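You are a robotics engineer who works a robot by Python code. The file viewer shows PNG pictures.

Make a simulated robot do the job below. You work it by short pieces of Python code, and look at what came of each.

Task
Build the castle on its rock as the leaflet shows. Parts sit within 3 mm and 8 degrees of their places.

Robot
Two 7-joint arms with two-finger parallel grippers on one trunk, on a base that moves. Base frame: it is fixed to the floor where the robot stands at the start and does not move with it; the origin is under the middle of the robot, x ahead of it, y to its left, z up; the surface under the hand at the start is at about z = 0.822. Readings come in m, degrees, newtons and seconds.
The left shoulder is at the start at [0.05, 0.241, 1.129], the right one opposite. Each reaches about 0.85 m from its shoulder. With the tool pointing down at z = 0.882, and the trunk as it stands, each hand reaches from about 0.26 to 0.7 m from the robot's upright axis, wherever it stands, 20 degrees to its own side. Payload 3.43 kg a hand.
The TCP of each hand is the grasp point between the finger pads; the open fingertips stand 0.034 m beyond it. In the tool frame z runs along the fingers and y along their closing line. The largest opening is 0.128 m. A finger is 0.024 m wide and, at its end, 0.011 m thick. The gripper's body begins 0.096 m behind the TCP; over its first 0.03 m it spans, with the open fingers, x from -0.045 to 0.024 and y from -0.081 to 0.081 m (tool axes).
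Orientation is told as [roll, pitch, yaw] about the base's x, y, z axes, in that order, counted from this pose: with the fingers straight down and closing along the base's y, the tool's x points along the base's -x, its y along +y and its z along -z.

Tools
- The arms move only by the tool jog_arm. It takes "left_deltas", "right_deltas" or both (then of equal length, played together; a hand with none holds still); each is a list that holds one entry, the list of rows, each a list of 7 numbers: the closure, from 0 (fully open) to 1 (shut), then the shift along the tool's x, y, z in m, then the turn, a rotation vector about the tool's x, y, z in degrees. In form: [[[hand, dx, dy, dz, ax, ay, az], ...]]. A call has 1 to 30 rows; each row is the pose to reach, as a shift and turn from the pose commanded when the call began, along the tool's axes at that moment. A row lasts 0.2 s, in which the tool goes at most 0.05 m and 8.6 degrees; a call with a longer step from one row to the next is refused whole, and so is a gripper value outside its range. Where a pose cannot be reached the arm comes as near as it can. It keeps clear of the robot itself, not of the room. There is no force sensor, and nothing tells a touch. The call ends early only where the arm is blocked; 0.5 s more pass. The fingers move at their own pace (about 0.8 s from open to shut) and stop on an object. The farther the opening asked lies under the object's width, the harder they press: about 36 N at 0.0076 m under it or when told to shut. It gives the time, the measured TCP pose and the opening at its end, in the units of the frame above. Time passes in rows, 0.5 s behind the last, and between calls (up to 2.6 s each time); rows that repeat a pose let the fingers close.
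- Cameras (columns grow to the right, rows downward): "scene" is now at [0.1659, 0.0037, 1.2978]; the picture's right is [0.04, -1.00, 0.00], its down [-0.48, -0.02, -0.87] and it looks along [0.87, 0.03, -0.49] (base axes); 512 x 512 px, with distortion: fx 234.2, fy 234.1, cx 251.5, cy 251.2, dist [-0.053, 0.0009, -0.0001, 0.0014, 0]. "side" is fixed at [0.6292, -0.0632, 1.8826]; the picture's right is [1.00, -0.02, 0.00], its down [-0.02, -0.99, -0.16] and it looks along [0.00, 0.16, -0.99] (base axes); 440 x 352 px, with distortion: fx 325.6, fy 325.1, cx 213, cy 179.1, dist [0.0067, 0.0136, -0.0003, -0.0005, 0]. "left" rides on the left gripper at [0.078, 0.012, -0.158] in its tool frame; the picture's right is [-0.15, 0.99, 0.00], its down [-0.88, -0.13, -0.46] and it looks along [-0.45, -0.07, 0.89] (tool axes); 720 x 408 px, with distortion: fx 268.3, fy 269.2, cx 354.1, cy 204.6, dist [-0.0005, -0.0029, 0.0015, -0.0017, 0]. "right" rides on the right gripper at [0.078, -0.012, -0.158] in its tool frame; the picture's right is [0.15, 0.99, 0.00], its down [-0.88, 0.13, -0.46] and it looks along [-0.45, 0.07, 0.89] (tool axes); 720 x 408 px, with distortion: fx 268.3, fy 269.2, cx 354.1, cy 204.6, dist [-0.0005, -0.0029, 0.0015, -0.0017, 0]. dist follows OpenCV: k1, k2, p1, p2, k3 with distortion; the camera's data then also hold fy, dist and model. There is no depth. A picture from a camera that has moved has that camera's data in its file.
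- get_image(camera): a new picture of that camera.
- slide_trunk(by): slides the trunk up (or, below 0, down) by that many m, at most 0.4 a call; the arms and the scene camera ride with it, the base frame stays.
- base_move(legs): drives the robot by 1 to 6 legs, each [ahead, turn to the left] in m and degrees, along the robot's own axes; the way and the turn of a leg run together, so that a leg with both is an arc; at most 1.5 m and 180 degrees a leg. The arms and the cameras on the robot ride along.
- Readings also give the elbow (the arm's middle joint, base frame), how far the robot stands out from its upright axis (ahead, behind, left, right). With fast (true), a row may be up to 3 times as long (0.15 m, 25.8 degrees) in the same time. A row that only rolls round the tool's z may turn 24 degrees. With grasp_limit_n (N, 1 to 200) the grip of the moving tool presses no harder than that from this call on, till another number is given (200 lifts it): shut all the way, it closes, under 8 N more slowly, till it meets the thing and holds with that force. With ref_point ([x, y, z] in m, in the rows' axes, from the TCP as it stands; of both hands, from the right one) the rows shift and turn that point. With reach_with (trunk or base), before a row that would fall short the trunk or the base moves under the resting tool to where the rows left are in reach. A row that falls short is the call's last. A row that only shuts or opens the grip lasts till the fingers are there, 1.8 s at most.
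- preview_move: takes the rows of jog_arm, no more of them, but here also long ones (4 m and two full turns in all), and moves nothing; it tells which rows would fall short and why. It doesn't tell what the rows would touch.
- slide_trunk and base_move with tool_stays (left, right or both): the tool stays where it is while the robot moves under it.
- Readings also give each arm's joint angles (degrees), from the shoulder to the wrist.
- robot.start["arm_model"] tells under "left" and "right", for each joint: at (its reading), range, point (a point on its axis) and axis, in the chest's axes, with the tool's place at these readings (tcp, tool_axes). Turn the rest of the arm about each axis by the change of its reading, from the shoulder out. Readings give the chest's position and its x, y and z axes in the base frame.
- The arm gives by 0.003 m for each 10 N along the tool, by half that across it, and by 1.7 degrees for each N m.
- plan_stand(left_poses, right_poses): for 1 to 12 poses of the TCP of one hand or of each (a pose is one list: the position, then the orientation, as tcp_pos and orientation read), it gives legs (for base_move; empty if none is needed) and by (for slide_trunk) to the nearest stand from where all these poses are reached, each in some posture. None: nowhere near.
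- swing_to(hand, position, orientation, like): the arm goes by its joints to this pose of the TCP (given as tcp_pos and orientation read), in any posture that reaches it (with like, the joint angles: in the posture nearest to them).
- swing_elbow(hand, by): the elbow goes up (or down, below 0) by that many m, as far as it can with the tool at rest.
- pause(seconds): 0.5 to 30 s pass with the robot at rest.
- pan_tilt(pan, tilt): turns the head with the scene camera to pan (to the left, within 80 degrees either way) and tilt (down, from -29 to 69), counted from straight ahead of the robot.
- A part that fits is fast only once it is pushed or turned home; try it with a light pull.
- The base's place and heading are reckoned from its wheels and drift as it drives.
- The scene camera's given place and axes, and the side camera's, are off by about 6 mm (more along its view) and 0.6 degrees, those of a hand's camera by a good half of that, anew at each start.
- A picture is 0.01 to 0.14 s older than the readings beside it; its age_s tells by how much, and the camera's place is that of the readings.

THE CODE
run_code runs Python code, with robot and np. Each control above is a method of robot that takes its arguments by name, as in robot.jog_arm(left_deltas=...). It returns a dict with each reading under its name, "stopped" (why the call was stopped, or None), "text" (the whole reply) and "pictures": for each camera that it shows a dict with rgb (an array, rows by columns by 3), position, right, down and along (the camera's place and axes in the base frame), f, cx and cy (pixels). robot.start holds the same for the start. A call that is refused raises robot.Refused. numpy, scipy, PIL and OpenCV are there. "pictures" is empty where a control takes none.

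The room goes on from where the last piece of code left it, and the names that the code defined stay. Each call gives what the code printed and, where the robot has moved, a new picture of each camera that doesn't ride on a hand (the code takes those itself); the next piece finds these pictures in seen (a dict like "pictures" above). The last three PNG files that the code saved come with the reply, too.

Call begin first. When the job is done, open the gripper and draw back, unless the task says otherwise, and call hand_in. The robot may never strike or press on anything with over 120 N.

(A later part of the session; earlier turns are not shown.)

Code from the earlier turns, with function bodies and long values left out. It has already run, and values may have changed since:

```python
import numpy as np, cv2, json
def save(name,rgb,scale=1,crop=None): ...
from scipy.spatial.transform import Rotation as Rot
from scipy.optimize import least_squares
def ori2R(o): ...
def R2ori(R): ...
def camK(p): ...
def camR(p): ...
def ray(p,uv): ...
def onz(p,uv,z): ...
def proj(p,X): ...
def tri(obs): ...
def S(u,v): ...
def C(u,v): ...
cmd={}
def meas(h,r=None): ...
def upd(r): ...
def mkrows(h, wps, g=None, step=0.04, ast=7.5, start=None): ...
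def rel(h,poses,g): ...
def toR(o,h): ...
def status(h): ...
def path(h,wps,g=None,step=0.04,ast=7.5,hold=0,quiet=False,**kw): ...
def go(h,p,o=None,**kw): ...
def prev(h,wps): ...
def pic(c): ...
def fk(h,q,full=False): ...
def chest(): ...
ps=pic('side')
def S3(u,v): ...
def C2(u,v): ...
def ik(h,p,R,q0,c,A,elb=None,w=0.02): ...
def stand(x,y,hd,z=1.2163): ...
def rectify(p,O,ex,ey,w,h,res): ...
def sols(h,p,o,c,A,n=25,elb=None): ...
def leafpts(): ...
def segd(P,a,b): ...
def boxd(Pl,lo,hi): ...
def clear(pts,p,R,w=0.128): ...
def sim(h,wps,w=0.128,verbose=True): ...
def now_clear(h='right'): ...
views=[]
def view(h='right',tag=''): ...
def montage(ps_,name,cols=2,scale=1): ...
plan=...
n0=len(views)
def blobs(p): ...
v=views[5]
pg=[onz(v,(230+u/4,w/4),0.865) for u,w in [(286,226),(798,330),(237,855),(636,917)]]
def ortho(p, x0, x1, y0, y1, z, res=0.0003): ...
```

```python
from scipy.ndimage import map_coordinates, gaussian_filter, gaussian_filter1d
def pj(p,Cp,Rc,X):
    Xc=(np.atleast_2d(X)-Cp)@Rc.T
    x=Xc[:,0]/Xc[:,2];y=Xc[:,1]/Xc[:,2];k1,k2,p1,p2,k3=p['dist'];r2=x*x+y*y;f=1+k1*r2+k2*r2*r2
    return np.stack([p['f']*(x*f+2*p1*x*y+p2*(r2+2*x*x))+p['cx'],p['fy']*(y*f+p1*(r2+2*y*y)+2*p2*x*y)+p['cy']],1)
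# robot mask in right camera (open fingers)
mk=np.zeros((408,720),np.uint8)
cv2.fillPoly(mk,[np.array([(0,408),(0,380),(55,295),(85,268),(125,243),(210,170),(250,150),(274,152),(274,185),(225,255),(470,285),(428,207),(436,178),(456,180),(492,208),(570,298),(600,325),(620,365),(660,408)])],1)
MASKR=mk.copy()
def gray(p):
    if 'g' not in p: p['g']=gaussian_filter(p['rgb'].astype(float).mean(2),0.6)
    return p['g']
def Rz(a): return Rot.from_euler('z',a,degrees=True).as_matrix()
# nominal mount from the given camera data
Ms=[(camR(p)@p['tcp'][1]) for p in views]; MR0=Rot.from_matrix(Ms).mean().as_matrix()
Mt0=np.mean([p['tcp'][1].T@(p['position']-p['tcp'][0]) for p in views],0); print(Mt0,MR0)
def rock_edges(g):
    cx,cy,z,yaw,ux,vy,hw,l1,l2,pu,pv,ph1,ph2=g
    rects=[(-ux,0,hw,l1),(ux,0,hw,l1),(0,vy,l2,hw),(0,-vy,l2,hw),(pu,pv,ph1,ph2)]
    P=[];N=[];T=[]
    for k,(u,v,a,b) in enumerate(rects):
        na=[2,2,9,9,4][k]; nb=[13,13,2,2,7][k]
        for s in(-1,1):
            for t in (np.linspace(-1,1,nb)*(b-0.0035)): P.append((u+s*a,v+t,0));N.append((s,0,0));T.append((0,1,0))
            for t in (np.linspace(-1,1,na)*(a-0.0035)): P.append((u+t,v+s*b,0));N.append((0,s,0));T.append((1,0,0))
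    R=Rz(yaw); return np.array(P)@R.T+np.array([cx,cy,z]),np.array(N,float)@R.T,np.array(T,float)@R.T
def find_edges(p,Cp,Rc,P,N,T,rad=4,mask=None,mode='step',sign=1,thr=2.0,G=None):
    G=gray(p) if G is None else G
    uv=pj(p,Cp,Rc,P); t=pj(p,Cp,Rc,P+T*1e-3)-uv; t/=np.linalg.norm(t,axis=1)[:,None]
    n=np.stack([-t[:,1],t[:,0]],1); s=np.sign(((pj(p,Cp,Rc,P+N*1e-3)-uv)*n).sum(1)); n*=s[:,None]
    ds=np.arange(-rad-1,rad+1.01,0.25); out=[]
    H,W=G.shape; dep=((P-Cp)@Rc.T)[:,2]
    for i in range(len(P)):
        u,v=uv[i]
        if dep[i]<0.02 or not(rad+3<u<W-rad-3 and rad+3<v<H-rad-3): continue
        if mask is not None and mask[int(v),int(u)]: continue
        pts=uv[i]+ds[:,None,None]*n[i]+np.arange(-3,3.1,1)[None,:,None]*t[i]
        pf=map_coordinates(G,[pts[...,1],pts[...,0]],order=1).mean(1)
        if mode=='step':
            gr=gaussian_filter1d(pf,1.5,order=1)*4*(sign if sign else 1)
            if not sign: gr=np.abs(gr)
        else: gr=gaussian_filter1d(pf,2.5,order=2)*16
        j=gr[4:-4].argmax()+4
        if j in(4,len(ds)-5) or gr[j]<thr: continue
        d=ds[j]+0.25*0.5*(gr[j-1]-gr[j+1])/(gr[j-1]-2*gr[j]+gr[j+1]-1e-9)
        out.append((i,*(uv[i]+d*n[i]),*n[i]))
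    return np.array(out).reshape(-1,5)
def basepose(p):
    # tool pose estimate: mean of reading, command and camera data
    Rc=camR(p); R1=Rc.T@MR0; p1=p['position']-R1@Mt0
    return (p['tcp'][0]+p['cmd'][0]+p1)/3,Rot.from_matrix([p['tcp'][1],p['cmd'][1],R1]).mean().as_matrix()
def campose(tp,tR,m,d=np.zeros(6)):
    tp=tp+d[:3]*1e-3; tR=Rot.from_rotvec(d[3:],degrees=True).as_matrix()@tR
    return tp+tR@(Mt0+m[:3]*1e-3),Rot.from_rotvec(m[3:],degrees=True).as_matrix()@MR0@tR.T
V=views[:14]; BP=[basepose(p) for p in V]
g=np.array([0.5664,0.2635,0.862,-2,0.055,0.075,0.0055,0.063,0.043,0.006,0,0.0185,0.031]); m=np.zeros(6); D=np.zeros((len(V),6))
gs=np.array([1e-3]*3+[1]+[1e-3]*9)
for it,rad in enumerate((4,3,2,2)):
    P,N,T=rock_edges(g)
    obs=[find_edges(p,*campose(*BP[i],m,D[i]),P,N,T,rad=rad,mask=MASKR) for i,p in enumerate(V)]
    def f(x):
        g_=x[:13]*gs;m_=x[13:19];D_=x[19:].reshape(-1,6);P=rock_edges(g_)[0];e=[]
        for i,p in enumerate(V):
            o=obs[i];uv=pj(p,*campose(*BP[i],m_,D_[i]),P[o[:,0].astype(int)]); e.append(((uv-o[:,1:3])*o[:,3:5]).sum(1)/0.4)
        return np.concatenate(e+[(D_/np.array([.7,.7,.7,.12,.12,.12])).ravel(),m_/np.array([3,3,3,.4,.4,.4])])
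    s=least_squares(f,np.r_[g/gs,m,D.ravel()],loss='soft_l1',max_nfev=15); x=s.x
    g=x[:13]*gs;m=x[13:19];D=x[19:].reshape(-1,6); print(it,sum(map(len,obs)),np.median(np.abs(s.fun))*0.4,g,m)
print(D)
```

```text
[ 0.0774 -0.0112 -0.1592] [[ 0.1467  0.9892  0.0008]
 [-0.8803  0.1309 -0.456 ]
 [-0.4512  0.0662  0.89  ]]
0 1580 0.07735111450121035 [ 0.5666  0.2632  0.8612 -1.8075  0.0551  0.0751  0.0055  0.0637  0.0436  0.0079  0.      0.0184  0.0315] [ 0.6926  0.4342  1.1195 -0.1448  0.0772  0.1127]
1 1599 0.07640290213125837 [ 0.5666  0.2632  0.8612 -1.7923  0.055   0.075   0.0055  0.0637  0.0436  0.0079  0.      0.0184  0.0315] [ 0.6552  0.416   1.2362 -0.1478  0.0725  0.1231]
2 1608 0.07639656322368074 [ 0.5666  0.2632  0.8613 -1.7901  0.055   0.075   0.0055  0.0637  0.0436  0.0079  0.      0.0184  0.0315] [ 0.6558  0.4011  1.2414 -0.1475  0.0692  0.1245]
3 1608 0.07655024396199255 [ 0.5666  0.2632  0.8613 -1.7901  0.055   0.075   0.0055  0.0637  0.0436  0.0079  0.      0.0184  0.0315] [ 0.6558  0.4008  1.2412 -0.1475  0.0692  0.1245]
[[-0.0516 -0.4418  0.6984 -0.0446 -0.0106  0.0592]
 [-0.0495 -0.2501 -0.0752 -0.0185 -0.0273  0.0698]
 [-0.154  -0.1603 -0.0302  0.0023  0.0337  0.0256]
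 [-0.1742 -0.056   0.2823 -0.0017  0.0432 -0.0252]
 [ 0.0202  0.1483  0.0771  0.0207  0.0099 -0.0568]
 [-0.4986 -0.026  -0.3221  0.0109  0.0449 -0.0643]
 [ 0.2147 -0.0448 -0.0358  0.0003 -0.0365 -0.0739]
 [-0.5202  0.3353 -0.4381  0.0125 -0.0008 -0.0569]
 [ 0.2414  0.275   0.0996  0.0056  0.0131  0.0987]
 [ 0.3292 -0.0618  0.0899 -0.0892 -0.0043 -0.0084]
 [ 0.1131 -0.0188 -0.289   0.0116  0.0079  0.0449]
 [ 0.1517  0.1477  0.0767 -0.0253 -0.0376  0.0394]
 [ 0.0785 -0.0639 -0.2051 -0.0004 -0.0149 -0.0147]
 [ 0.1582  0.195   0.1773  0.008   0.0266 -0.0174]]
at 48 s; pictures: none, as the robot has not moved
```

```python
GR=g.copy(); MR=m.copy()
for i,p in enumerate(V):
    p['C'],p['R']=campose(*BP[i],m,D[i]); tp=BP[i][0]+D[i,:3]*1e-3; tR=Rot.from_rotvec(D[i,3:],degrees=True).as_matrix()@BP[i][1]
    Rc=camR(p); R1=Rc.T@MR0; p1=p['position']-R1@Mt0
    print(i,'cmd',np.round((tp-p['cmd'][0])*1e3,1),np.round(Rot.from_matrix(tR@p['cmd'][1].T).as_rotvec(degrees=True),2),'read',np.round((tp-p['tcp'][0])*1e3,1),'cam',np.round((tp-p1)*1e3,1))
def fix(p):
    if 'C' not in p: p['C'],p['R']=campose(*basepose(p),MR)
    p['raw']=p.get('raw',(p['position'],p['right'],p['down'],p['along']))
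    return dict(p,position=p['C'],right=p['R'][0],down=p['R'][1],along=p['R'][2])
n0=len(views)
plan=[((0.70,0.27,1.0),(0,0,0)),((0.80,0.30,0.97),(0,0,0)),((0.80,0.27,0.97),(0,0,-70)),((0.80,0.19,0.99),(0,0,-70)),((0.81,0.12,0.99),(0,0,-70)),((0.82,0.10,0.99),(0,0,0))]
for p_,o in plan:
    m_,e=sim('right',[(p_,o)])
    if m_<0.02 or e>0.001: print('skip'); continue
    if not go('right',p_,o,hold=2): break
    now_clear(); p=view(tag='parts')
montage(views[n0:],'m.png')
```

```text
0 cmd [-0.1 -0.8  1.4] [-0.19 -0.14  0.2 ] read [ 0.1 -0.1  0.8] cam [-0.1 -0.5 -0.2]
1 cmd [-0.7 -0.7  0.3] [-0.15 -0.16  0.23] read [ 0.8 -0.3  0.2] cam [-0.3  0.2 -0.7]
2 cmd [-0.3 -0.   0.2] [-0.24  0.01  0.13] read [-0.2 -0.4  0.3] cam [-0.  -0.1 -0.6]
3 cmd [-0.3 -0.2 -0.3] [0.06 0.05 0.04] read [ 0.1 -0.8  0.5] cam [-0.4  0.7  0.7]
4 cmd [0.5 0.5 0.2] [-0.04  0.11 -0.  ] read [ 0.1 -0.6 -0.3] cam [-0.5  0.5  0.4]
5 cmd [-0.5 -0.1  0.1] [-0.02  0.04 -0.15] read [ 0.6 -0.2 -0.6] cam [-1.7  0.1 -0.5]
6 cmd [ 0.5 -0.1  0.2] [-0.   -0.02 -0.1 ] read [ 1.5 -0.2 -0.6] cam [-1.4  0.2  0.3]
7 cmd [ 0.5 -0.4 -0.3] [-0.    0.1  -0.14] read [-0.9  1.1 -0.2] cam [-1.2  0.4 -0.9]
8 cmd [ 0.2 -0.1 -0.4] [-0.09  0.01  0.17] read [-0.2  1.3 -0.1] cam [ 0.6 -0.3  0.7]
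9 cmd [-0.5 -0.4 -0.5] [-0.18  0.06  0.03] read [1.  0.1 0.6] cam [0.5 0.1 0.1]
10 cmd [-0.4  0.  -0.5] [ 0.05 -0.03  0.23] read [ 0.4 -0.9 -0.4] cam [ 0.3  0.8 -0.1]
11 cmd [-0.2 -0.1  0. ] [-0.07 -0.02  0.18] read [0.5 0.5 0. ] cam [ 0.2 -0.   0.2]
12 cmd [-0.2  0.2  0.2] [ 0.03  0.2  -0.11] read [ 0.3 -1.1 -0.8] cam [0.1 0.7 0. ]
13 cmd [-0.5 -0.  -0.1] [-0.08  0.02  0.03] read [ 0.9 -0.   0.1] cam [0.1 0.7 0.5]
sim q [ 113.   38. -117.   99.  -74.   75.  -96.] err 0.0 elb [ 0.6527 -0.0178  1.3095] {'upper': 0.151, 'fore': 0.123, 'body': 0.064, 'wrist': 0.122, 'cam': 0.118, 'fing': 0.065, 'wall': 0.289, 'back': 0.225}
right t=49.4 pos [0.6991 0.2693 1.001 ] ori [-0.1  0.1  0.1] w 0.1281 err mm [-0.9 -0.7  1. ] deg [-0.1  0.1  0.1] q [112.6, 37.5, -117.2, 99.2, -74.0, 75.0, -95.4] elb [0.6536, -0.0168, 1.3099]
{'upper': 0.151, 'fore': 0.127, 'body': 0.064, 'wrist': 0.124, 'cam': 0.118, 'fing': 0.068, 'wall': 0.29, 'back': 0.226}
sim q [ 103.   28. -116.   69.  -72.   76. -114.] err 0.0 elb [0.6625 0.0411 1.2731] {'upper': 0.121, 'fore': 0.116, 'body': 0.08, 'wrist': 0.128, 'cam': 0.121, 'fing': 0.089, 'wall': 0.301, 'back': 0.125}
right t=50.8 pos [0.7989 0.2995 0.9692] ori [-0.1  0.   0.1] w 0.1281 err mm [-1.1 -0.5 -0.8] deg [-0.1 -0.   0.1] q [103.3, 27.6, -116.5, 69.4, -71.5, 75.8, -114.1] elb [0.6646, 0.0445, 1.2722]
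{'upper': 0.122, 'fore': 0.117, 'body': 0.146, 'wrist': 0.168, 'cam': 0.139, 'fing': 0.16, 'wall': 0.349, 'back': 0.126}
sim q [ 108.   31. -124.   75.  -68.   72.  -46.] err 0.0 elb [0.6591 0.0186 1.2921] {'upper': 0.123, 'fore': 0.118, 'body': 0.109, 'wrist': 0.152, 'cam': 0.157, 'fing': 0.126, 'wall': 0.326, 'back': 0.097}
right t=53.2 pos [0.7982 0.2701 0.9699] ori [  0.1  -0.3 -70.2] w 0.1281 err mm [-1.8  0.1 -0.1] deg [-0.2 -0.2 -0.2] q [108.0, 31.0, -123.3, 74.5, -68.0, 72.5, -44.9] elb [0.6616, 0.0181, 1.2894]
{'upper': 0.134, 'fore': 0.122, 'body': 0.108, 'wrist': 0.151, 'cam': 0.187, 'fing': 0.126, 'wall': 0.326, 'back': 0.099}
sim q [ 115.   45. -126.   85.  -71.   74.  -48.] err 0.0 elb [ 0.6467 -0.0576  1.3011] {'upper': 0.139, 'fore': 0.126, 'body': 0.074, 'wrist': 0.129, 'cam': 0.132, 'fing': 0.073, 'wall': 0.249, 'back': 0.097}
right t=54.4 pos [0.8004 0.1899 0.9914] ori [  0.   -0.2 -70.1] w 0.1281 err mm [ 0.4 -0.1  1.4] deg [-0.2 -0.1 -0.1] q [112.5, 45.3, -122.8, 85.4, -72.8, 75.6, -47.3] elb [0.6474, -0.0593, 1.2959]
{'upper': 0.143, 'fore': 0.134, 'body': 0.075, 'wrist': 0.13, 'cam': 0.133, 'fing': 0.074, 'wall': 0.248, 'back': 0.097}
sim q [ 115.   56. -125.   89.  -76.   77.  -54.] err 0.0 elb [ 0.6315 -0.1136  1.2895] {'upper': 0.139, 'fore': 0.127, 'body': 0.065, 'wrist': 0.117, 'cam': 0.111, 'fing': 0.067, 'wall': 0.193, 'back': 0.087}
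right t=55.3 pos [0.8089 0.1201 0.9923] ori [  0.   -0.2 -70.1] w 0.1281 err mm [-1.1  0.1  2.3] deg [-0.2 -0.1 -0.1] q [114.8, 55.9, -124.0, 89.0, -76.0, 77.6, -53.2] elb [0.6328, -0.1141, 1.2888]
{'upper': 0.138, 'fore': 0.128, 'body': 0.064, 'wrist': 0.117, 'cam': 0.111, 'fing': 0.07, 'wall': 0.193, 'back': 0.088}
sim q [ 112.   59. -120.   87.  -78.   80. -126.] err 0.0 elb [ 0.6284 -0.1265  1.2752] {'upper': 0.126, 'fore': 0.12, 'body': 0.07, 'wrist': 0.113, 'cam': 0.058, 'fing': 0.078, 'wall': 0.181, 'back': 0.093}
right t=57.9 pos [0.8214 0.0998 0.992 ] ori [-0.1 -0.1  0.2] w 0.1281 err mm [ 1.4 -0.2  2. ] deg [-0.1 -0.1  0.2] q [113.0, 58.6, -120.7, 86.9, -77.6, 80.2, -126.7] elb [0.6258, -0.126, 1.2767]
{'upper': 0.125, 'fore': 0.119, 'body': 0.135, 'wrist': 0.136, 'cam': 0.067, 'fing': 0.152, 'wall': 0.182, 'back': 0.104}
at 58 s; pictures: scene, side, m.png
```

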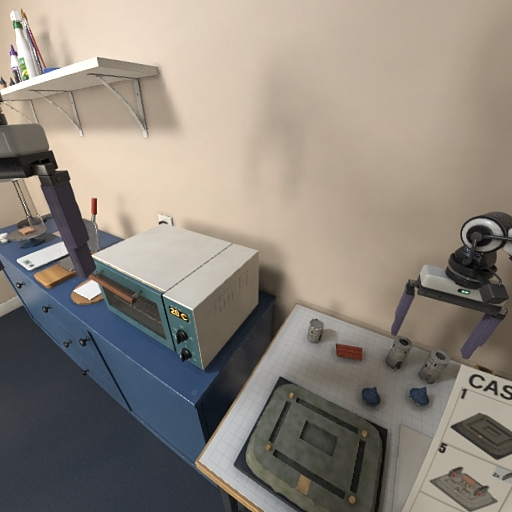

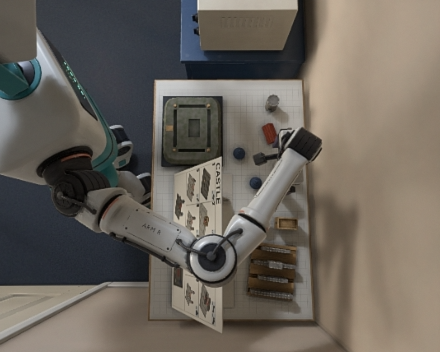

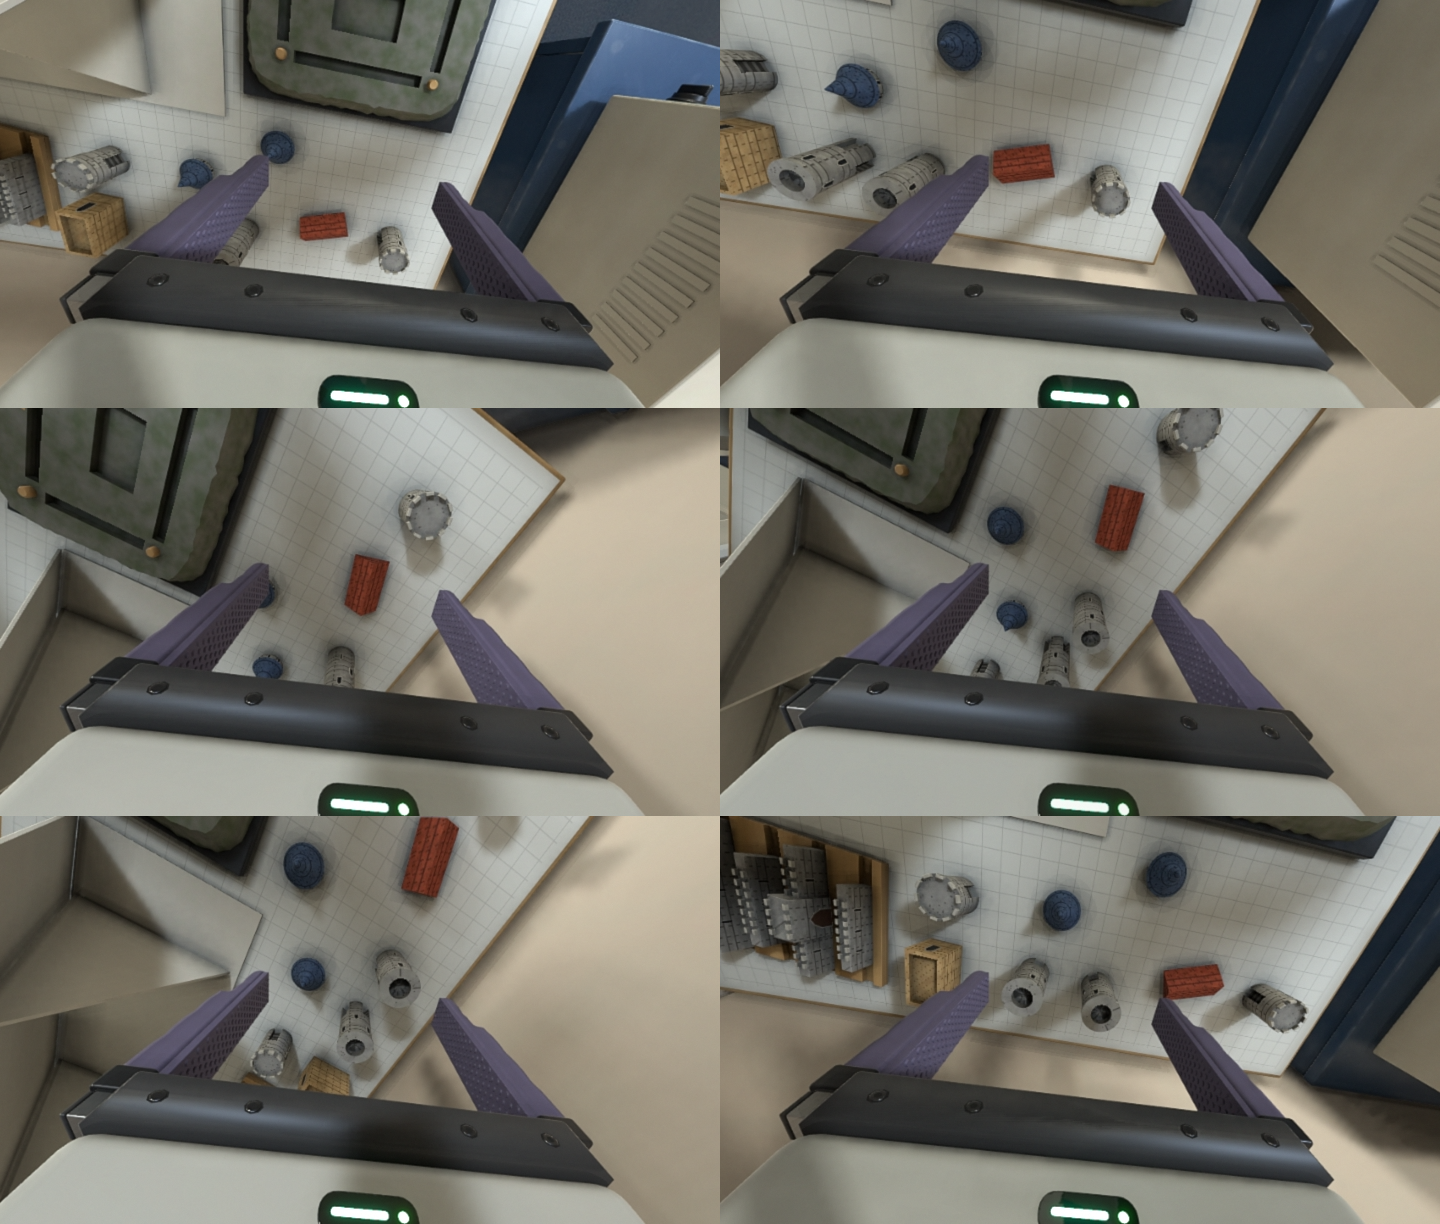

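```python
F=[fix(p) for p in views]
print('BL',tri([(F[1],(910-720,35)),(F[12],(207,903-816)),(F[13],(892-720,852-816)),(F[7],(1207-720,1425-1224))]))
print('table corner FL',tri([(F[1],(1268-720,21)),(F[12],(499,896-816)),(F[2],(542,552-408)),(F[10],(250,434-408))]))
print('table corner BL',tri([(F[15],(1157-720,263)),(F[16],(564,481-408)),(F[10],(670,526-408)),(F[11],(1297-720,457-408))]))
print('TL',tri([(fix(views[19]),(0,0)),(F[1],(0,0))])[0] if False else '')
print('rock by side cam',[onz(ps,S(*uv),0.872) for uv in [(176,178),(343,177),(171,399),(342,399)]])
pc=pic('scene'); save('c.png',pc['rgb'],5,(290,290,512,512))
save('r.png',views[19]['rgb'],4,(0,0,330,220))
montage([ortho(F[i],0.64,0.96,0.0,0.45,0.82,0.0006) for i in (14,15,17,19)],'m.png',cols=2)
```

```text
BL (array([0.5037, 0.1155, 0.8237]), array([0.001 , 0.002 , 0.0005, 0.0027]))
table corner FL (array([0.4375, 0.4576, 0.8157]), array([0.0005, 0.0006, 0.0009, 0.0004]))
table corner BL (array([0.9516, 0.4397, 0.8217]), array([0.0035, 0.0026, 0.0019, 0.0006]))
TL 
rock by side cam [array([0.5138, 0.3452, 0.872 ]), array([0.6226, 0.3435, 0.872 ]), array([0.51 , 0.197, 0.872]), array([0.619 , 0.1946, 0.872 ])]
at 58 s; pictures: c.png, r.png, m.png
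```

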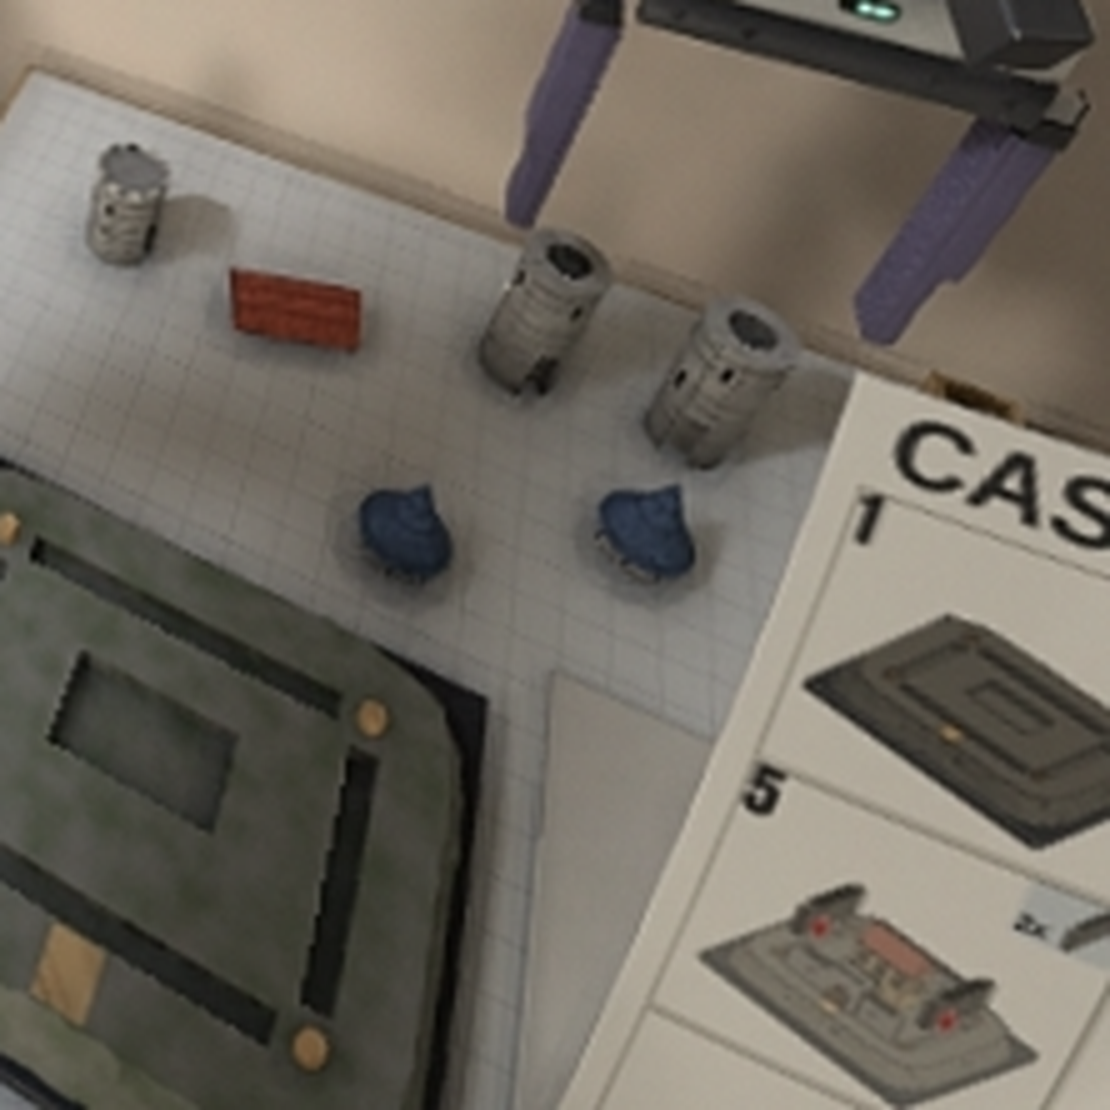

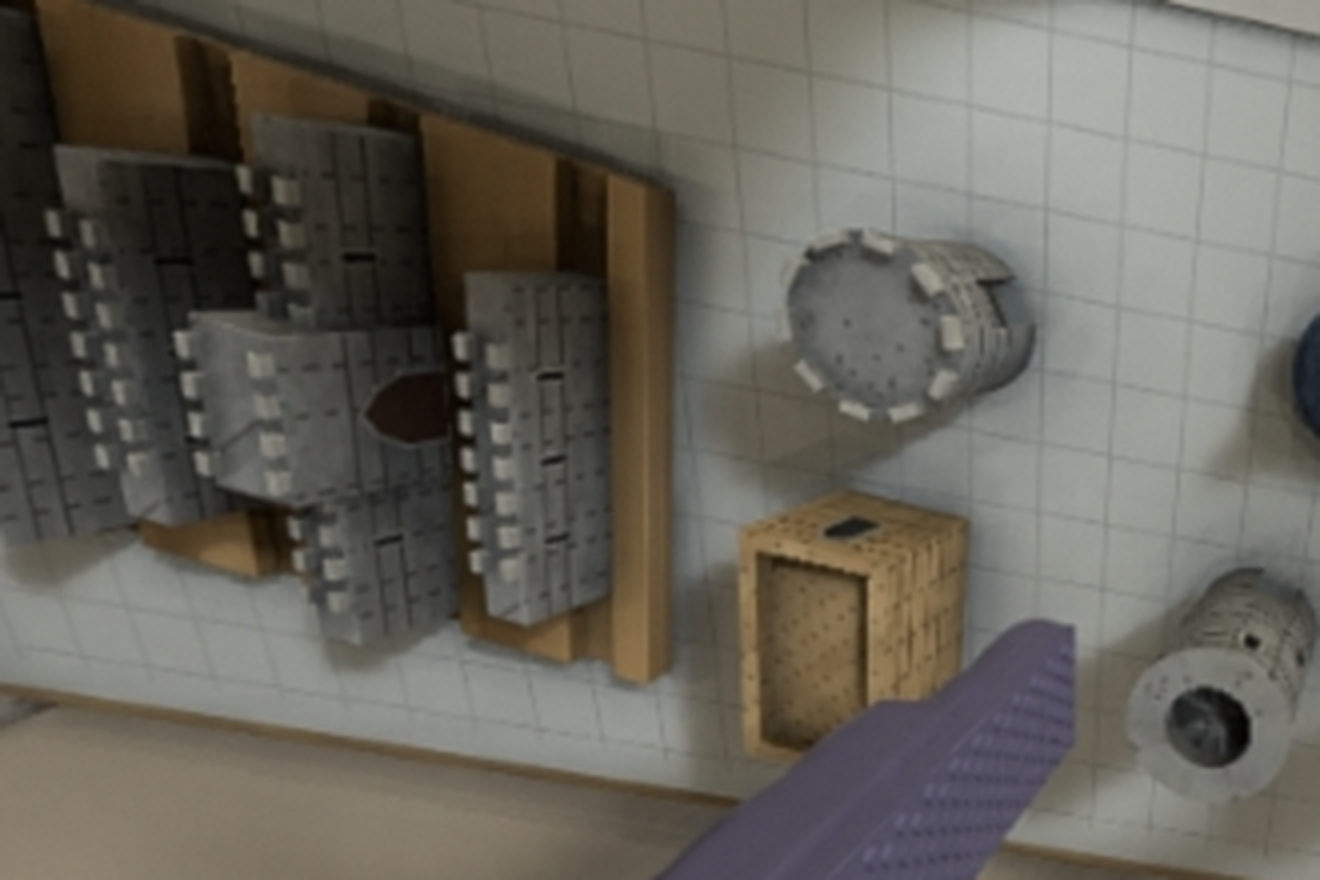

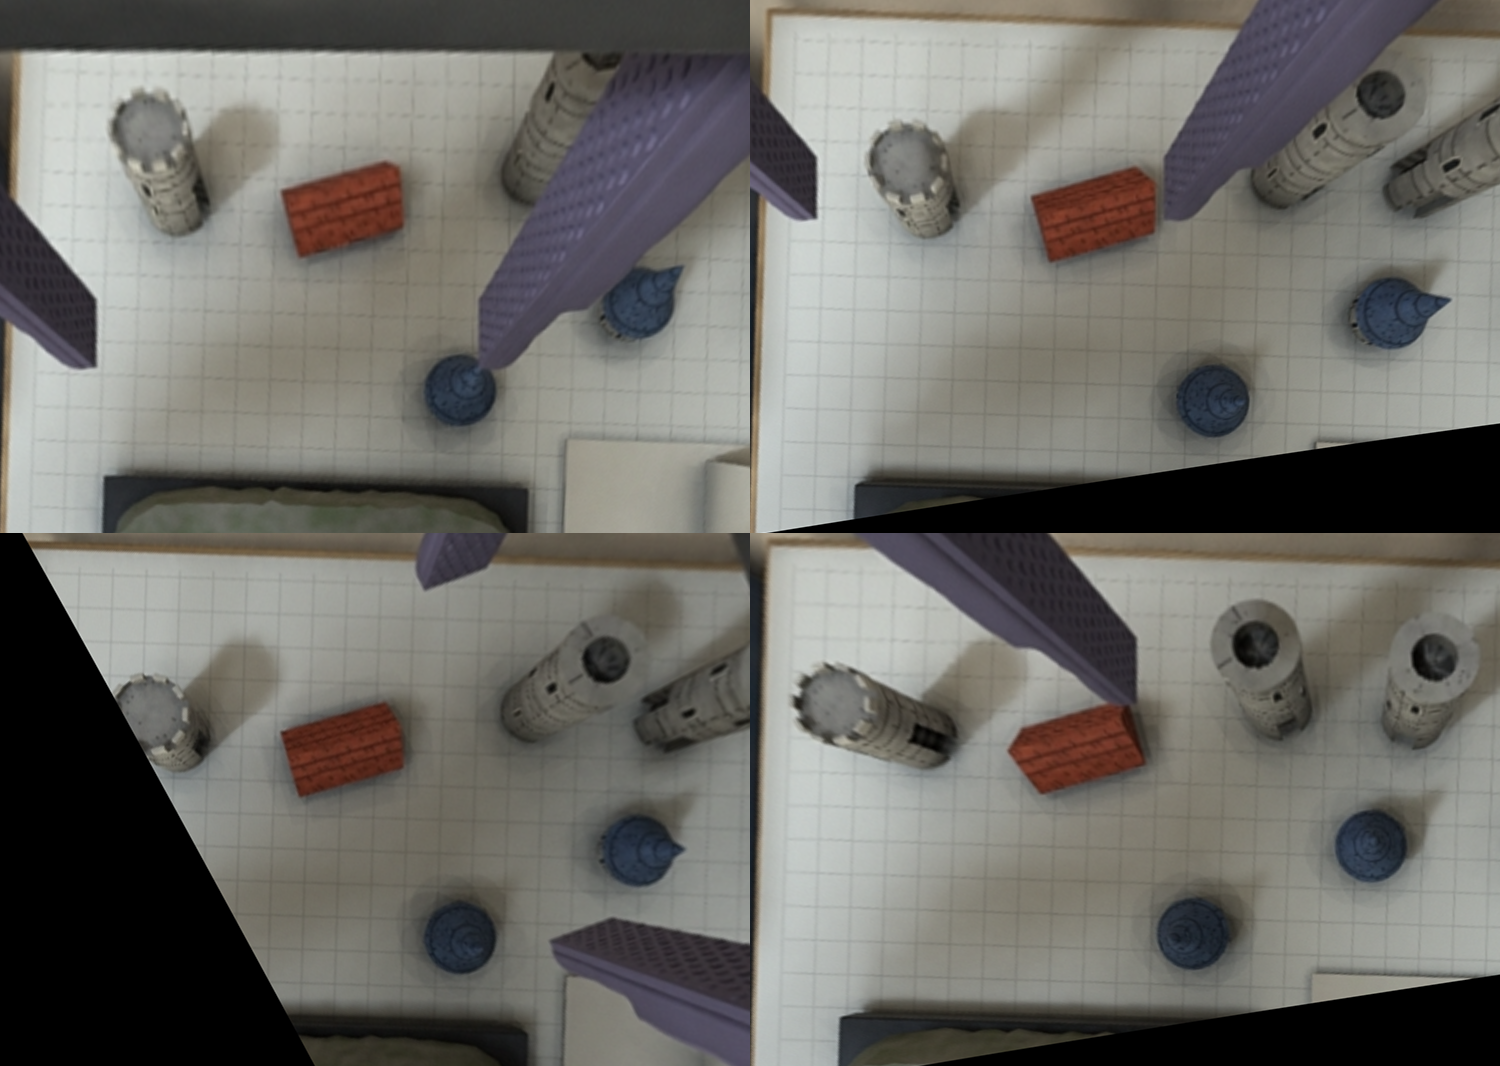

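```python
LBL=np.array([0.504,0.118,0.8213]);LBR=np.array([0.492,-0.305,0.8213]);LTL=np.array([0.656,0.114,1.09]); LP=leafpts()
def clear(pts,p,R,w=0.128):
    Pl=(LP-p)@R
    xs=[(p+R@np.array(v))[0] for v in [(0.115,0.04,-0.17),(0.115,-0.04,-0.17),(0.03,0.083,-0.1),(0.03,-0.083,-0.1),(-0.047,0.083,-0.1),(-0.047,-0.083,-0.1),(0,0,0.034)]]
    ys=[(p+R@np.array(v))[1] for v in [(0.115,0.04,-0.17),(0.115,-0.04,-0.17),(0.03,0.083,-0.1),(0.03,-0.083,-0.1),(-0.047,0.083,-0.1),(-0.047,-0.083,-0.1),(0,0,0.034)]]
    return dict(upper=segd(LP,pts[1],pts[3])-0.06,fore=segd(LP,pts[3],pts[5])-0.055,
      body=boxd(Pl,(-0.047,-0.083,-0.16),(0.03,0.083,-0.096)),wrist=boxd(Pl,(-0.045,-0.045,-0.29),(0.045,0.045,-0.16)),
      cam=boxd(Pl,(0.03,-0.04,-0.215),(0.115,0.04,-0.14)),fing=boxd(Pl,(-0.013,-w/2-0.02,-0.096),(0.013,w/2+0.02,0.034)),
      wall=min(pts[3][1]-0.065,pts[5][1]-0.06,min(ys))+0.375, back=0.955-max(max(xs),pts[5][0]+0.06))
def tour(plan,tag,mn=0.02):
    n0=len(views)
    for p_,o in plan:
        m_,e=sim('right',[(p_,o)])
        if m_<mn or e>0.001: print('skip',p_,o); continue
        if not go('right',p_,o,hold=2): break
        view(tag=tag)
    now_clear(); print('views',n0,len(views)-1)
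    if len(views)>n0: montage(views[n0:],'m.png')
tour([((0.83,0.0,0.99),(0,0,0)),((0.82,-0.03,0.99),(0,0,-70)),((0.82,-0.12,0.99),(0,0,-70)),((0.83,-0.12,0.99),(0,0,0))],'keep')
```

```text
sim q [ 116.   71. -122.   86.  -81.   84. -139.] err 0.0 elb [ 0.5929 -0.1825  1.2562] {'upper': 0.115, 'fore': 0.103, 'body': 0.136, 'wrist': 0.136, 'cam': 0.065, 'fing': 0.154, 'wall': 0.128, 'back': 0.065}
right t=59.1 pos [0.8294 0.0014 0.9908] ori [ 0.  -0.1  0.2] w 0.1281 err mm [-0.6  1.4  0.8] deg [ 0.  -0.1  0.2] q [115.1, 71.6, -120.3, 86.3, -81.9, 84.2, -138.5] elb [0.5956, -0.1827, 1.2533]
sim q [ 118.   77. -122.   88.  -84.   86.  -71.] err 0.0 elb [ 0.5747 -0.2027  1.2472] {'upper': 0.113, 'fore': 0.095, 'body': 0.08, 'wrist': 0.123, 'cam': 0.066, 'fing': 0.085, 'wall': 0.107, 'back': 0.038}
right t=61.5 pos [ 0.8215 -0.0311  0.991 ] ori [  0.   -0.1 -70.1] w 0.1281 err mm [ 1.5 -1.1  1. ] deg [-0.1 -0.  -0.1] q [115.6, 77.1, -119.3, 88.6, -84.4, 86.1, -70.6] elb [0.5748, -0.2026, 1.2437]
sim q [ 118.   86. -118.   84.  -88.   90.  -84.] err 0.0 elb [ 0.542  -0.2348  1.2258] {'upper': 0.11, 'fore': 0.081, 'body': 0.081, 'wrist': 0.126, 'cam': 0.098, 'fing': 0.086, 'wall': 0.075, 'back': 0.041}
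right t=62.7 pos [ 0.8178 -0.12    0.9915] ori [ -0.1   0.  -70. ] w 0.1281 err mm [-2.2  0.   1.5] deg [-0.   0.1 -0. ] q [116.5, 86.4, -116.6, 83.7, -88.4, 90.1, -83.8] elb [0.5427, -0.2328, 1.2269]
sim q [ 116.   85. -117.   81.  -87.   89. -155.] err 0.0 elb [ 0.5497 -0.2286  1.2293] {'upper': 0.11, 'fore': 0.081, 'body': 0.086, 'wrist': 0.125, 'cam': 0.069, 'fing': 0.095, 'wall': 0.076, 'back': 0.038}
right t=65.1 pos [ 0.8316 -0.1191  0.9915] ori [-0.3 -0.1  0.1] w 0.1281 err mm [1.6 0.9 1.5] deg [-0.3 -0.1  0.1] q [111.0, 84.5, -112.3, 80.7, -88.1, 88.9, -154.9] elb [0.5518, -0.2262, 1.2324]
{'upper': 0.112, 'fore': 0.085, 'body': 0.15, 'wrist': 0.149, 'cam': 0.078, 'fing': 0.166, 'wall': 0.082, 'back': 0.065}
views 20 23
at 65 s; pictures: scene, side, m.png
```

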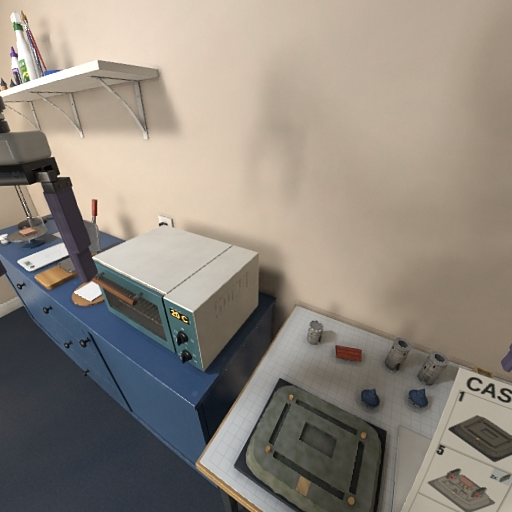

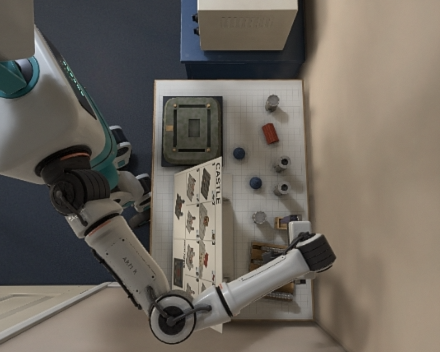

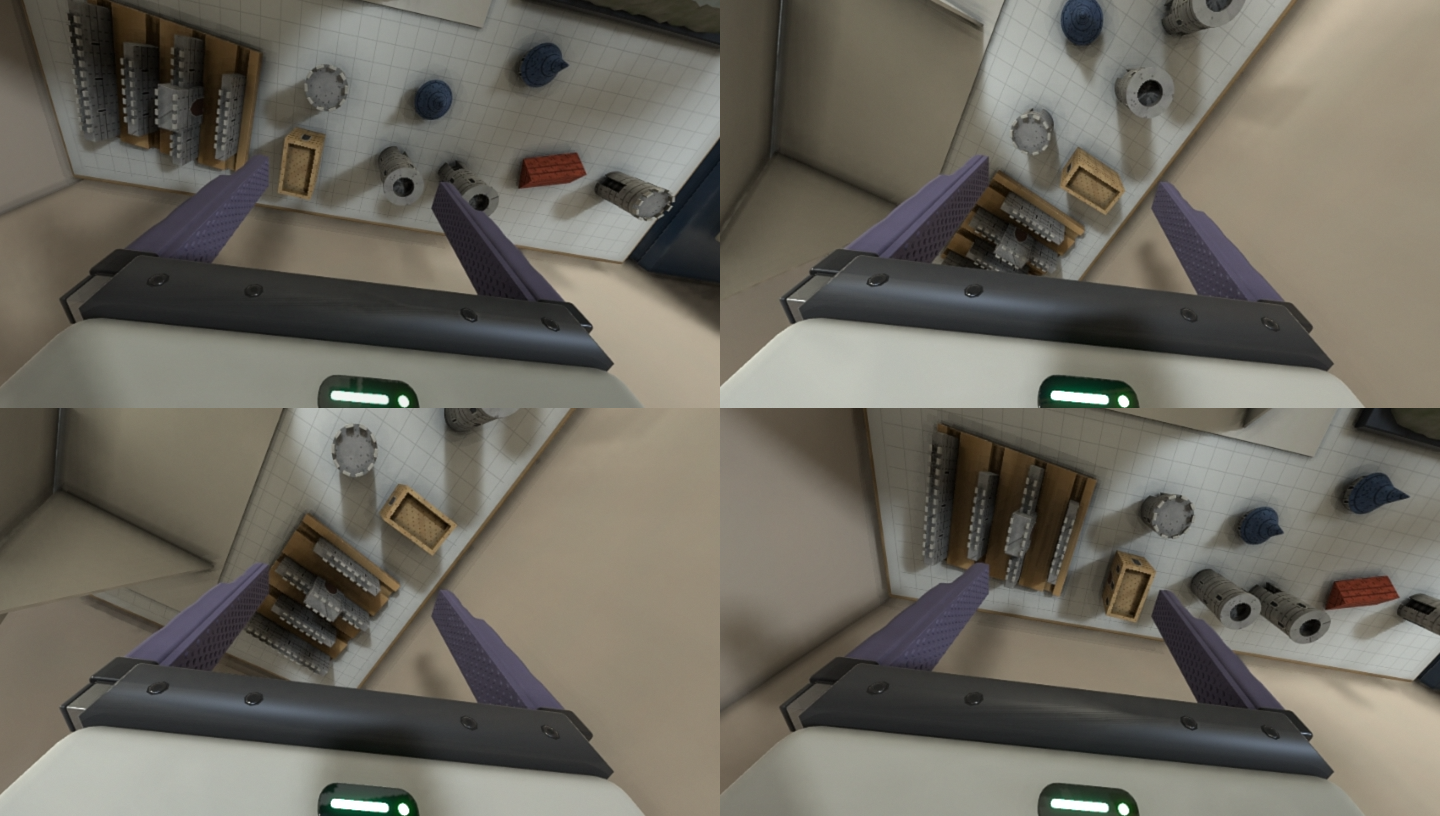

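```python
go('right',(0.80,-0.15,0.98),(0,0,-90),quiet=True)
tour([((0.79,-0.20,0.97),(0,0,-100)),((0.78,-0.18,0.96),(0,0,-180)),((0.80,-0.17,0.96),(0,0,-260)),((0.81,-0.07,0.98),(0,0,-270)),((0.79,-0.05,0.97),(0,0,-190))],'rack')
```

```text
sim q [ 105.   97. -106.   83.  -92.   89.  -64.] err 0.0 elb [ 0.4957 -0.2618  1.212 ] {'upper': 0.128, 'fore': 0.064, 'body': 0.054, 'wrist': 0.1, 'cam': 0.11, 'fing': 0.063, 'wall': 0.048, 'back': 0.075}
right t=68.8 pos [ 0.7901 -0.2005  0.971 ] ori [   0.     0.  -100.1] w 0.1281 err mm [ 0.1 -0.5  1. ] deg [ 0.   0.  -0.1] q [106.6, 96.9, -105.9, 82.9, -92.0, 90.3, -64.3] elb [0.4972, -0.2629, 1.207]
sim q [ 106.   98. -107.   89.  -92.   89.   20.] err 0.0 elb [ 0.4915 -0.2644  1.2044] {'upper': 0.13, 'fore': 0.055, 'body': 0.044, 'wrist': 0.082, 'cam': 0.115, 'fing': 0.063, 'wall': 0.046, 'back': 0.051}
right t=71.5 pos [ 0.7801 -0.1795  0.9616] ori [  0.1  -0.4 179.7] w 0.1281 err mm [0.1 0.5 1.6] deg [-0.1  0.4 -0.3] q [100.3, 97.5, -101.5, 88.0, -91.3, 88.8, 20.3] elb [0.4929, -0.266, 1.2066]
sim q [ 100.   93. -102.   84.  -90.   88.  100.] err 0.0 elb [ 0.5116 -0.254   1.2083] {'upper': 0.119, 'fore': 0.055, 'body': 0.051, 'wrist': 0.084, 'cam': 0.119, 'fing': 0.075, 'wall': 0.047, 'back': 0.048}
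right t=74.2 pos [ 0.8001 -0.1709  0.9603] ori [  0.1   0.1 100.1] w 0.1281 err mm [ 0.1 -0.9  0.3] deg [-0.1  0.1  0.1] q [94.5, 93.3, -97.1, 83.8, -90.0, 87.5, 99.9] elb [0.5127, -0.2567, 1.211]
sim q [ 96.  84. -96.  90. -89.  90. 125.] err 0.0 elb [ 0.5529 -0.2257  1.2156] {'upper': 0.097, 'fore': 0.061, 'body': 0.064, 'wrist': 0.108, 'cam': 0.12, 'fing': 0.075, 'wall': 0.061, 'back': 0.062}
right t=75.4 pos [ 0.8093 -0.0701  0.9816] ori [-0.1  0.3 90. ] w 0.1281 err mm [-0.7 -0.1  1.6] deg [-0.3 -0.1  0. ] q [94.2, 84.0, -93.8, 90.0, -89.9, 90.4, 125.4] elb [0.5538, -0.2269, 1.2167]
sim q [ 93.  85. -95.  96. -90.  89.  50.] err 0.0 elb [ 0.5488 -0.2294  1.2132] {'upper': 0.096, 'fore': 0.065, 'body': 0.056, 'wrist': 0.093, 'cam': 0.127, 'fing': 0.073, 'wall': 0.081, 'back': 0.04}
right t=78.1 pos [ 0.7896 -0.0496  0.9718] ori [  0.3  -0.1 170.2] w 0.1281 err mm [-0.4  0.4  1.8] deg [-0.3  0.2  0.2] q [89.2, 84.9, -90.3, 96.1, -90.3, 89.2, 50.6] elb [0.5522, -0.227, 1.2128]
{'upper': 0.095, 'fore': 0.064, 'body': 0.08, 'wrist': 0.097, 'cam': 0.164, 'fing': 0.116, 'wall': 0.081, 'back': 0.045}
views 24 28
at 78 s; pictures: scene, side, m.png
```

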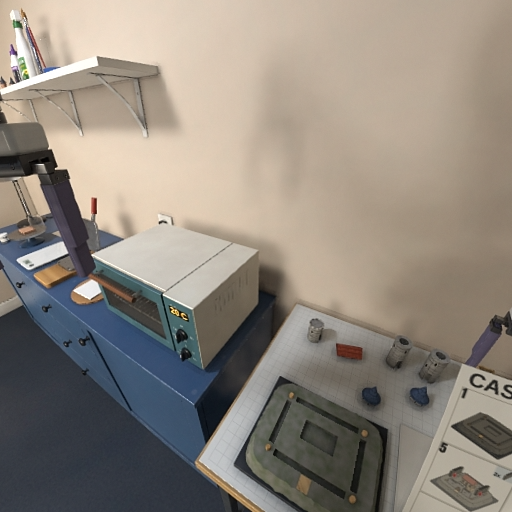

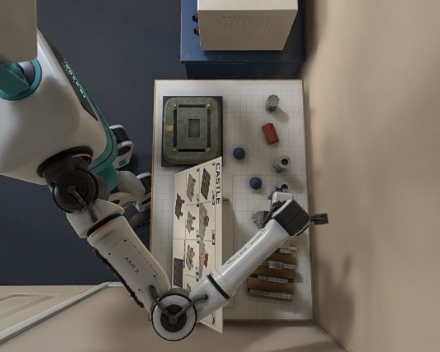

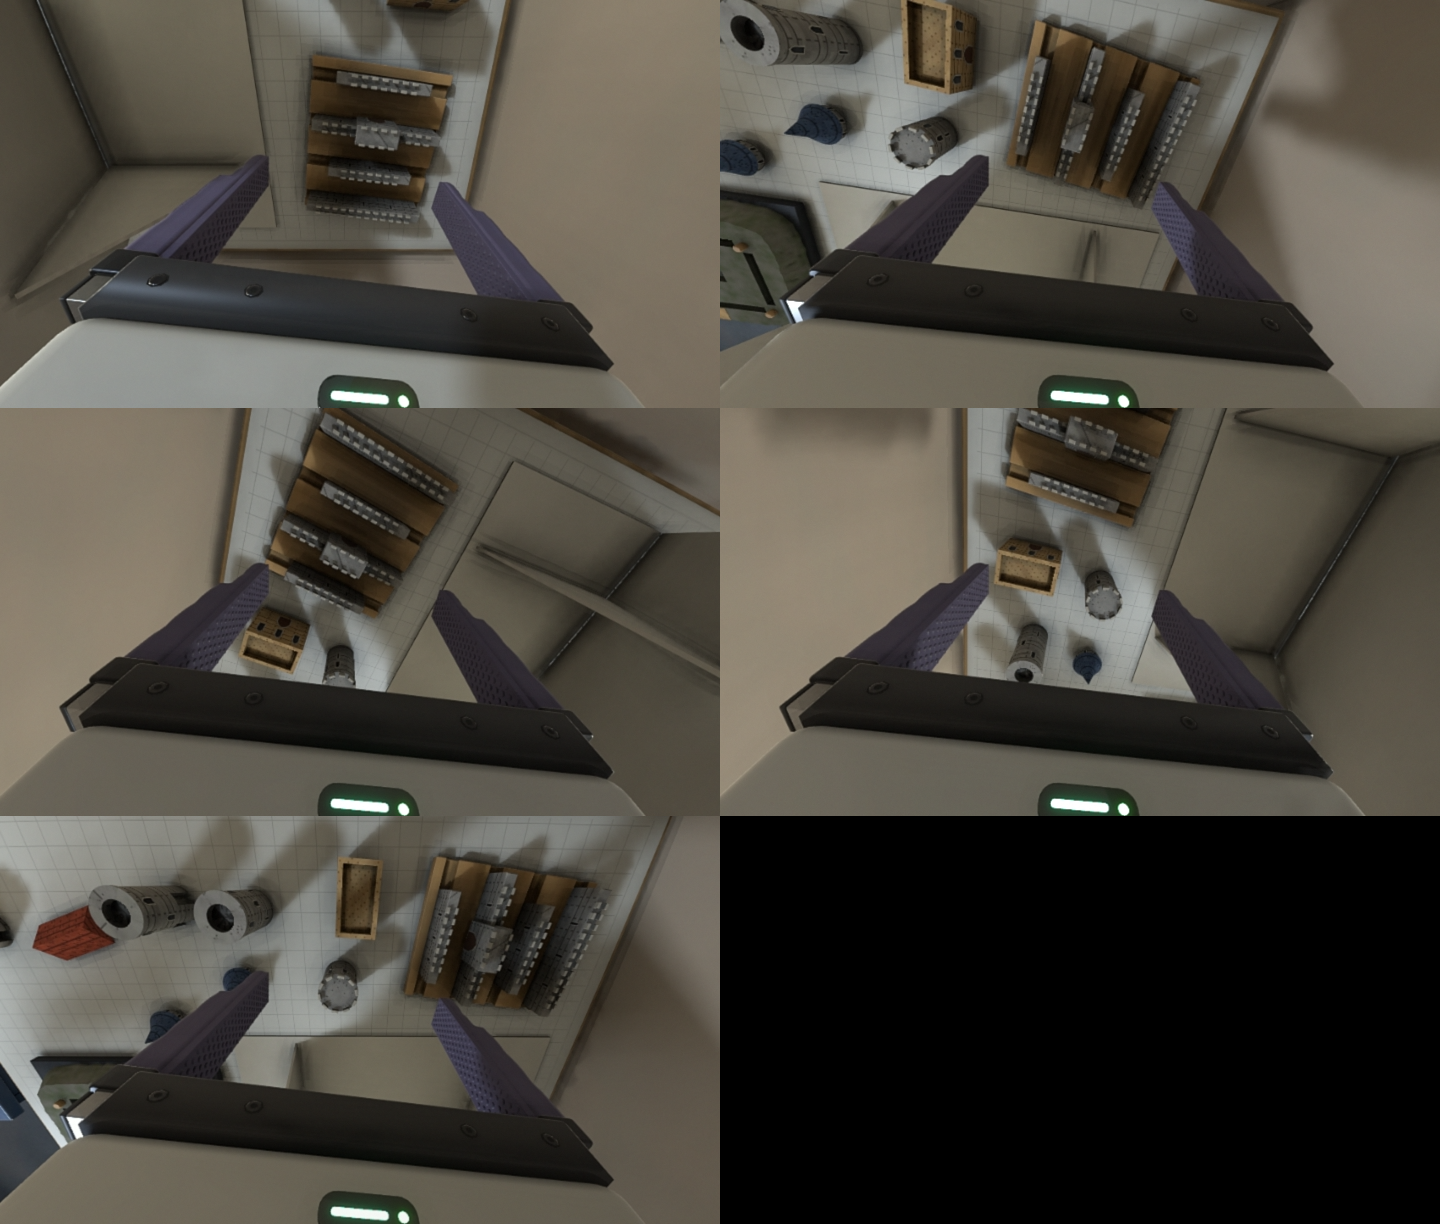

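```python
def grid_pts(t):
    x0,y0,z,yaw,pit=t; P=[];N=[];T=[]
    for i in range(-9,11):
        for j in range(-15,16):
            P.append((i*pit,(j+.5)*pit,0));N.append((1,0,0));T.append((0,1,0))
            P.append(((i+.5)*pit,j*pit,0));N.append((0,1,0));T.append((1,0,0))
    R=Rz(yaw); return np.array(P)@R.T+np.array([x0,y0,z]),np.array(N,float)@R.T,np.array(T,float)@R.T
# phase of the grid from an ortho picture
im=ortho(fix(views[15]),0.68,0.78,0.22,0.42,0.82,0.0002).mean(2)
M=cv2.getRotationMatrix2D((im.shape[1]/2,im.shape[0]/2),1.8,1); im2=cv2.warpAffine(im,M,im.shape[::-1],borderMode=cv2.BORDER_REFLECT)
from scipy.signal import find_peaks
a=gaussian_filter1d(im2.mean(1),4,order=2); b=gaussian_filter1d(im2.mean(0),4,order=2)
xs=0.78-(find_peaks(a,distance=70,height=a.max()*.3)[0]+.5)*0.0002; ys=0.42-(find_peaks(b,distance=70,height=b.max()*.3)[0]+.5)*0.0002
print(xs,ys,np.diff(xs),np.diff(ys))
def zoom(p,X,r=40,s=6):
    q=fix(p); u,v=proj(q,X)[0]; M=np.array([[s,0,-(u-r)*s],[0,s,-(v-r)*s]],float)
    return cv2.warpAffine(p['rgb'],M,(2*r*s,2*r*s),flags=cv2.INTER_CUBIC)
def bright(im,gam=0.75):
    f=im.astype(float); f=f/np.percentile(f,99.5); return (np.clip(f,0,1)**gam*255).astype(np.uint8)
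montage([bright(zoom(views[i],(0.858,-0.05,0.85),50,5)) for i in (20,25,26)]+[bright(zoom(views[i],(0.815,-0.17,0.86),50,5)) for i in (20,26,27)],'m.png',cols=3)
```

```text
[0.7721 0.7519 0.7319 0.7117 0.6917] [0.4091 0.3889 0.3689 0.3487 0.3285 0.3085 0.2883 0.2683 0.2481 0.2281] [-0.0202 -0.02   -0.0202 -0.02  ] [-0.0202 -0.02   -0.0202 -0.0202 -0.02   -0.0202 -0.02   -0.0202 -0.02  ]
at 78 s; pictures: m.png
```

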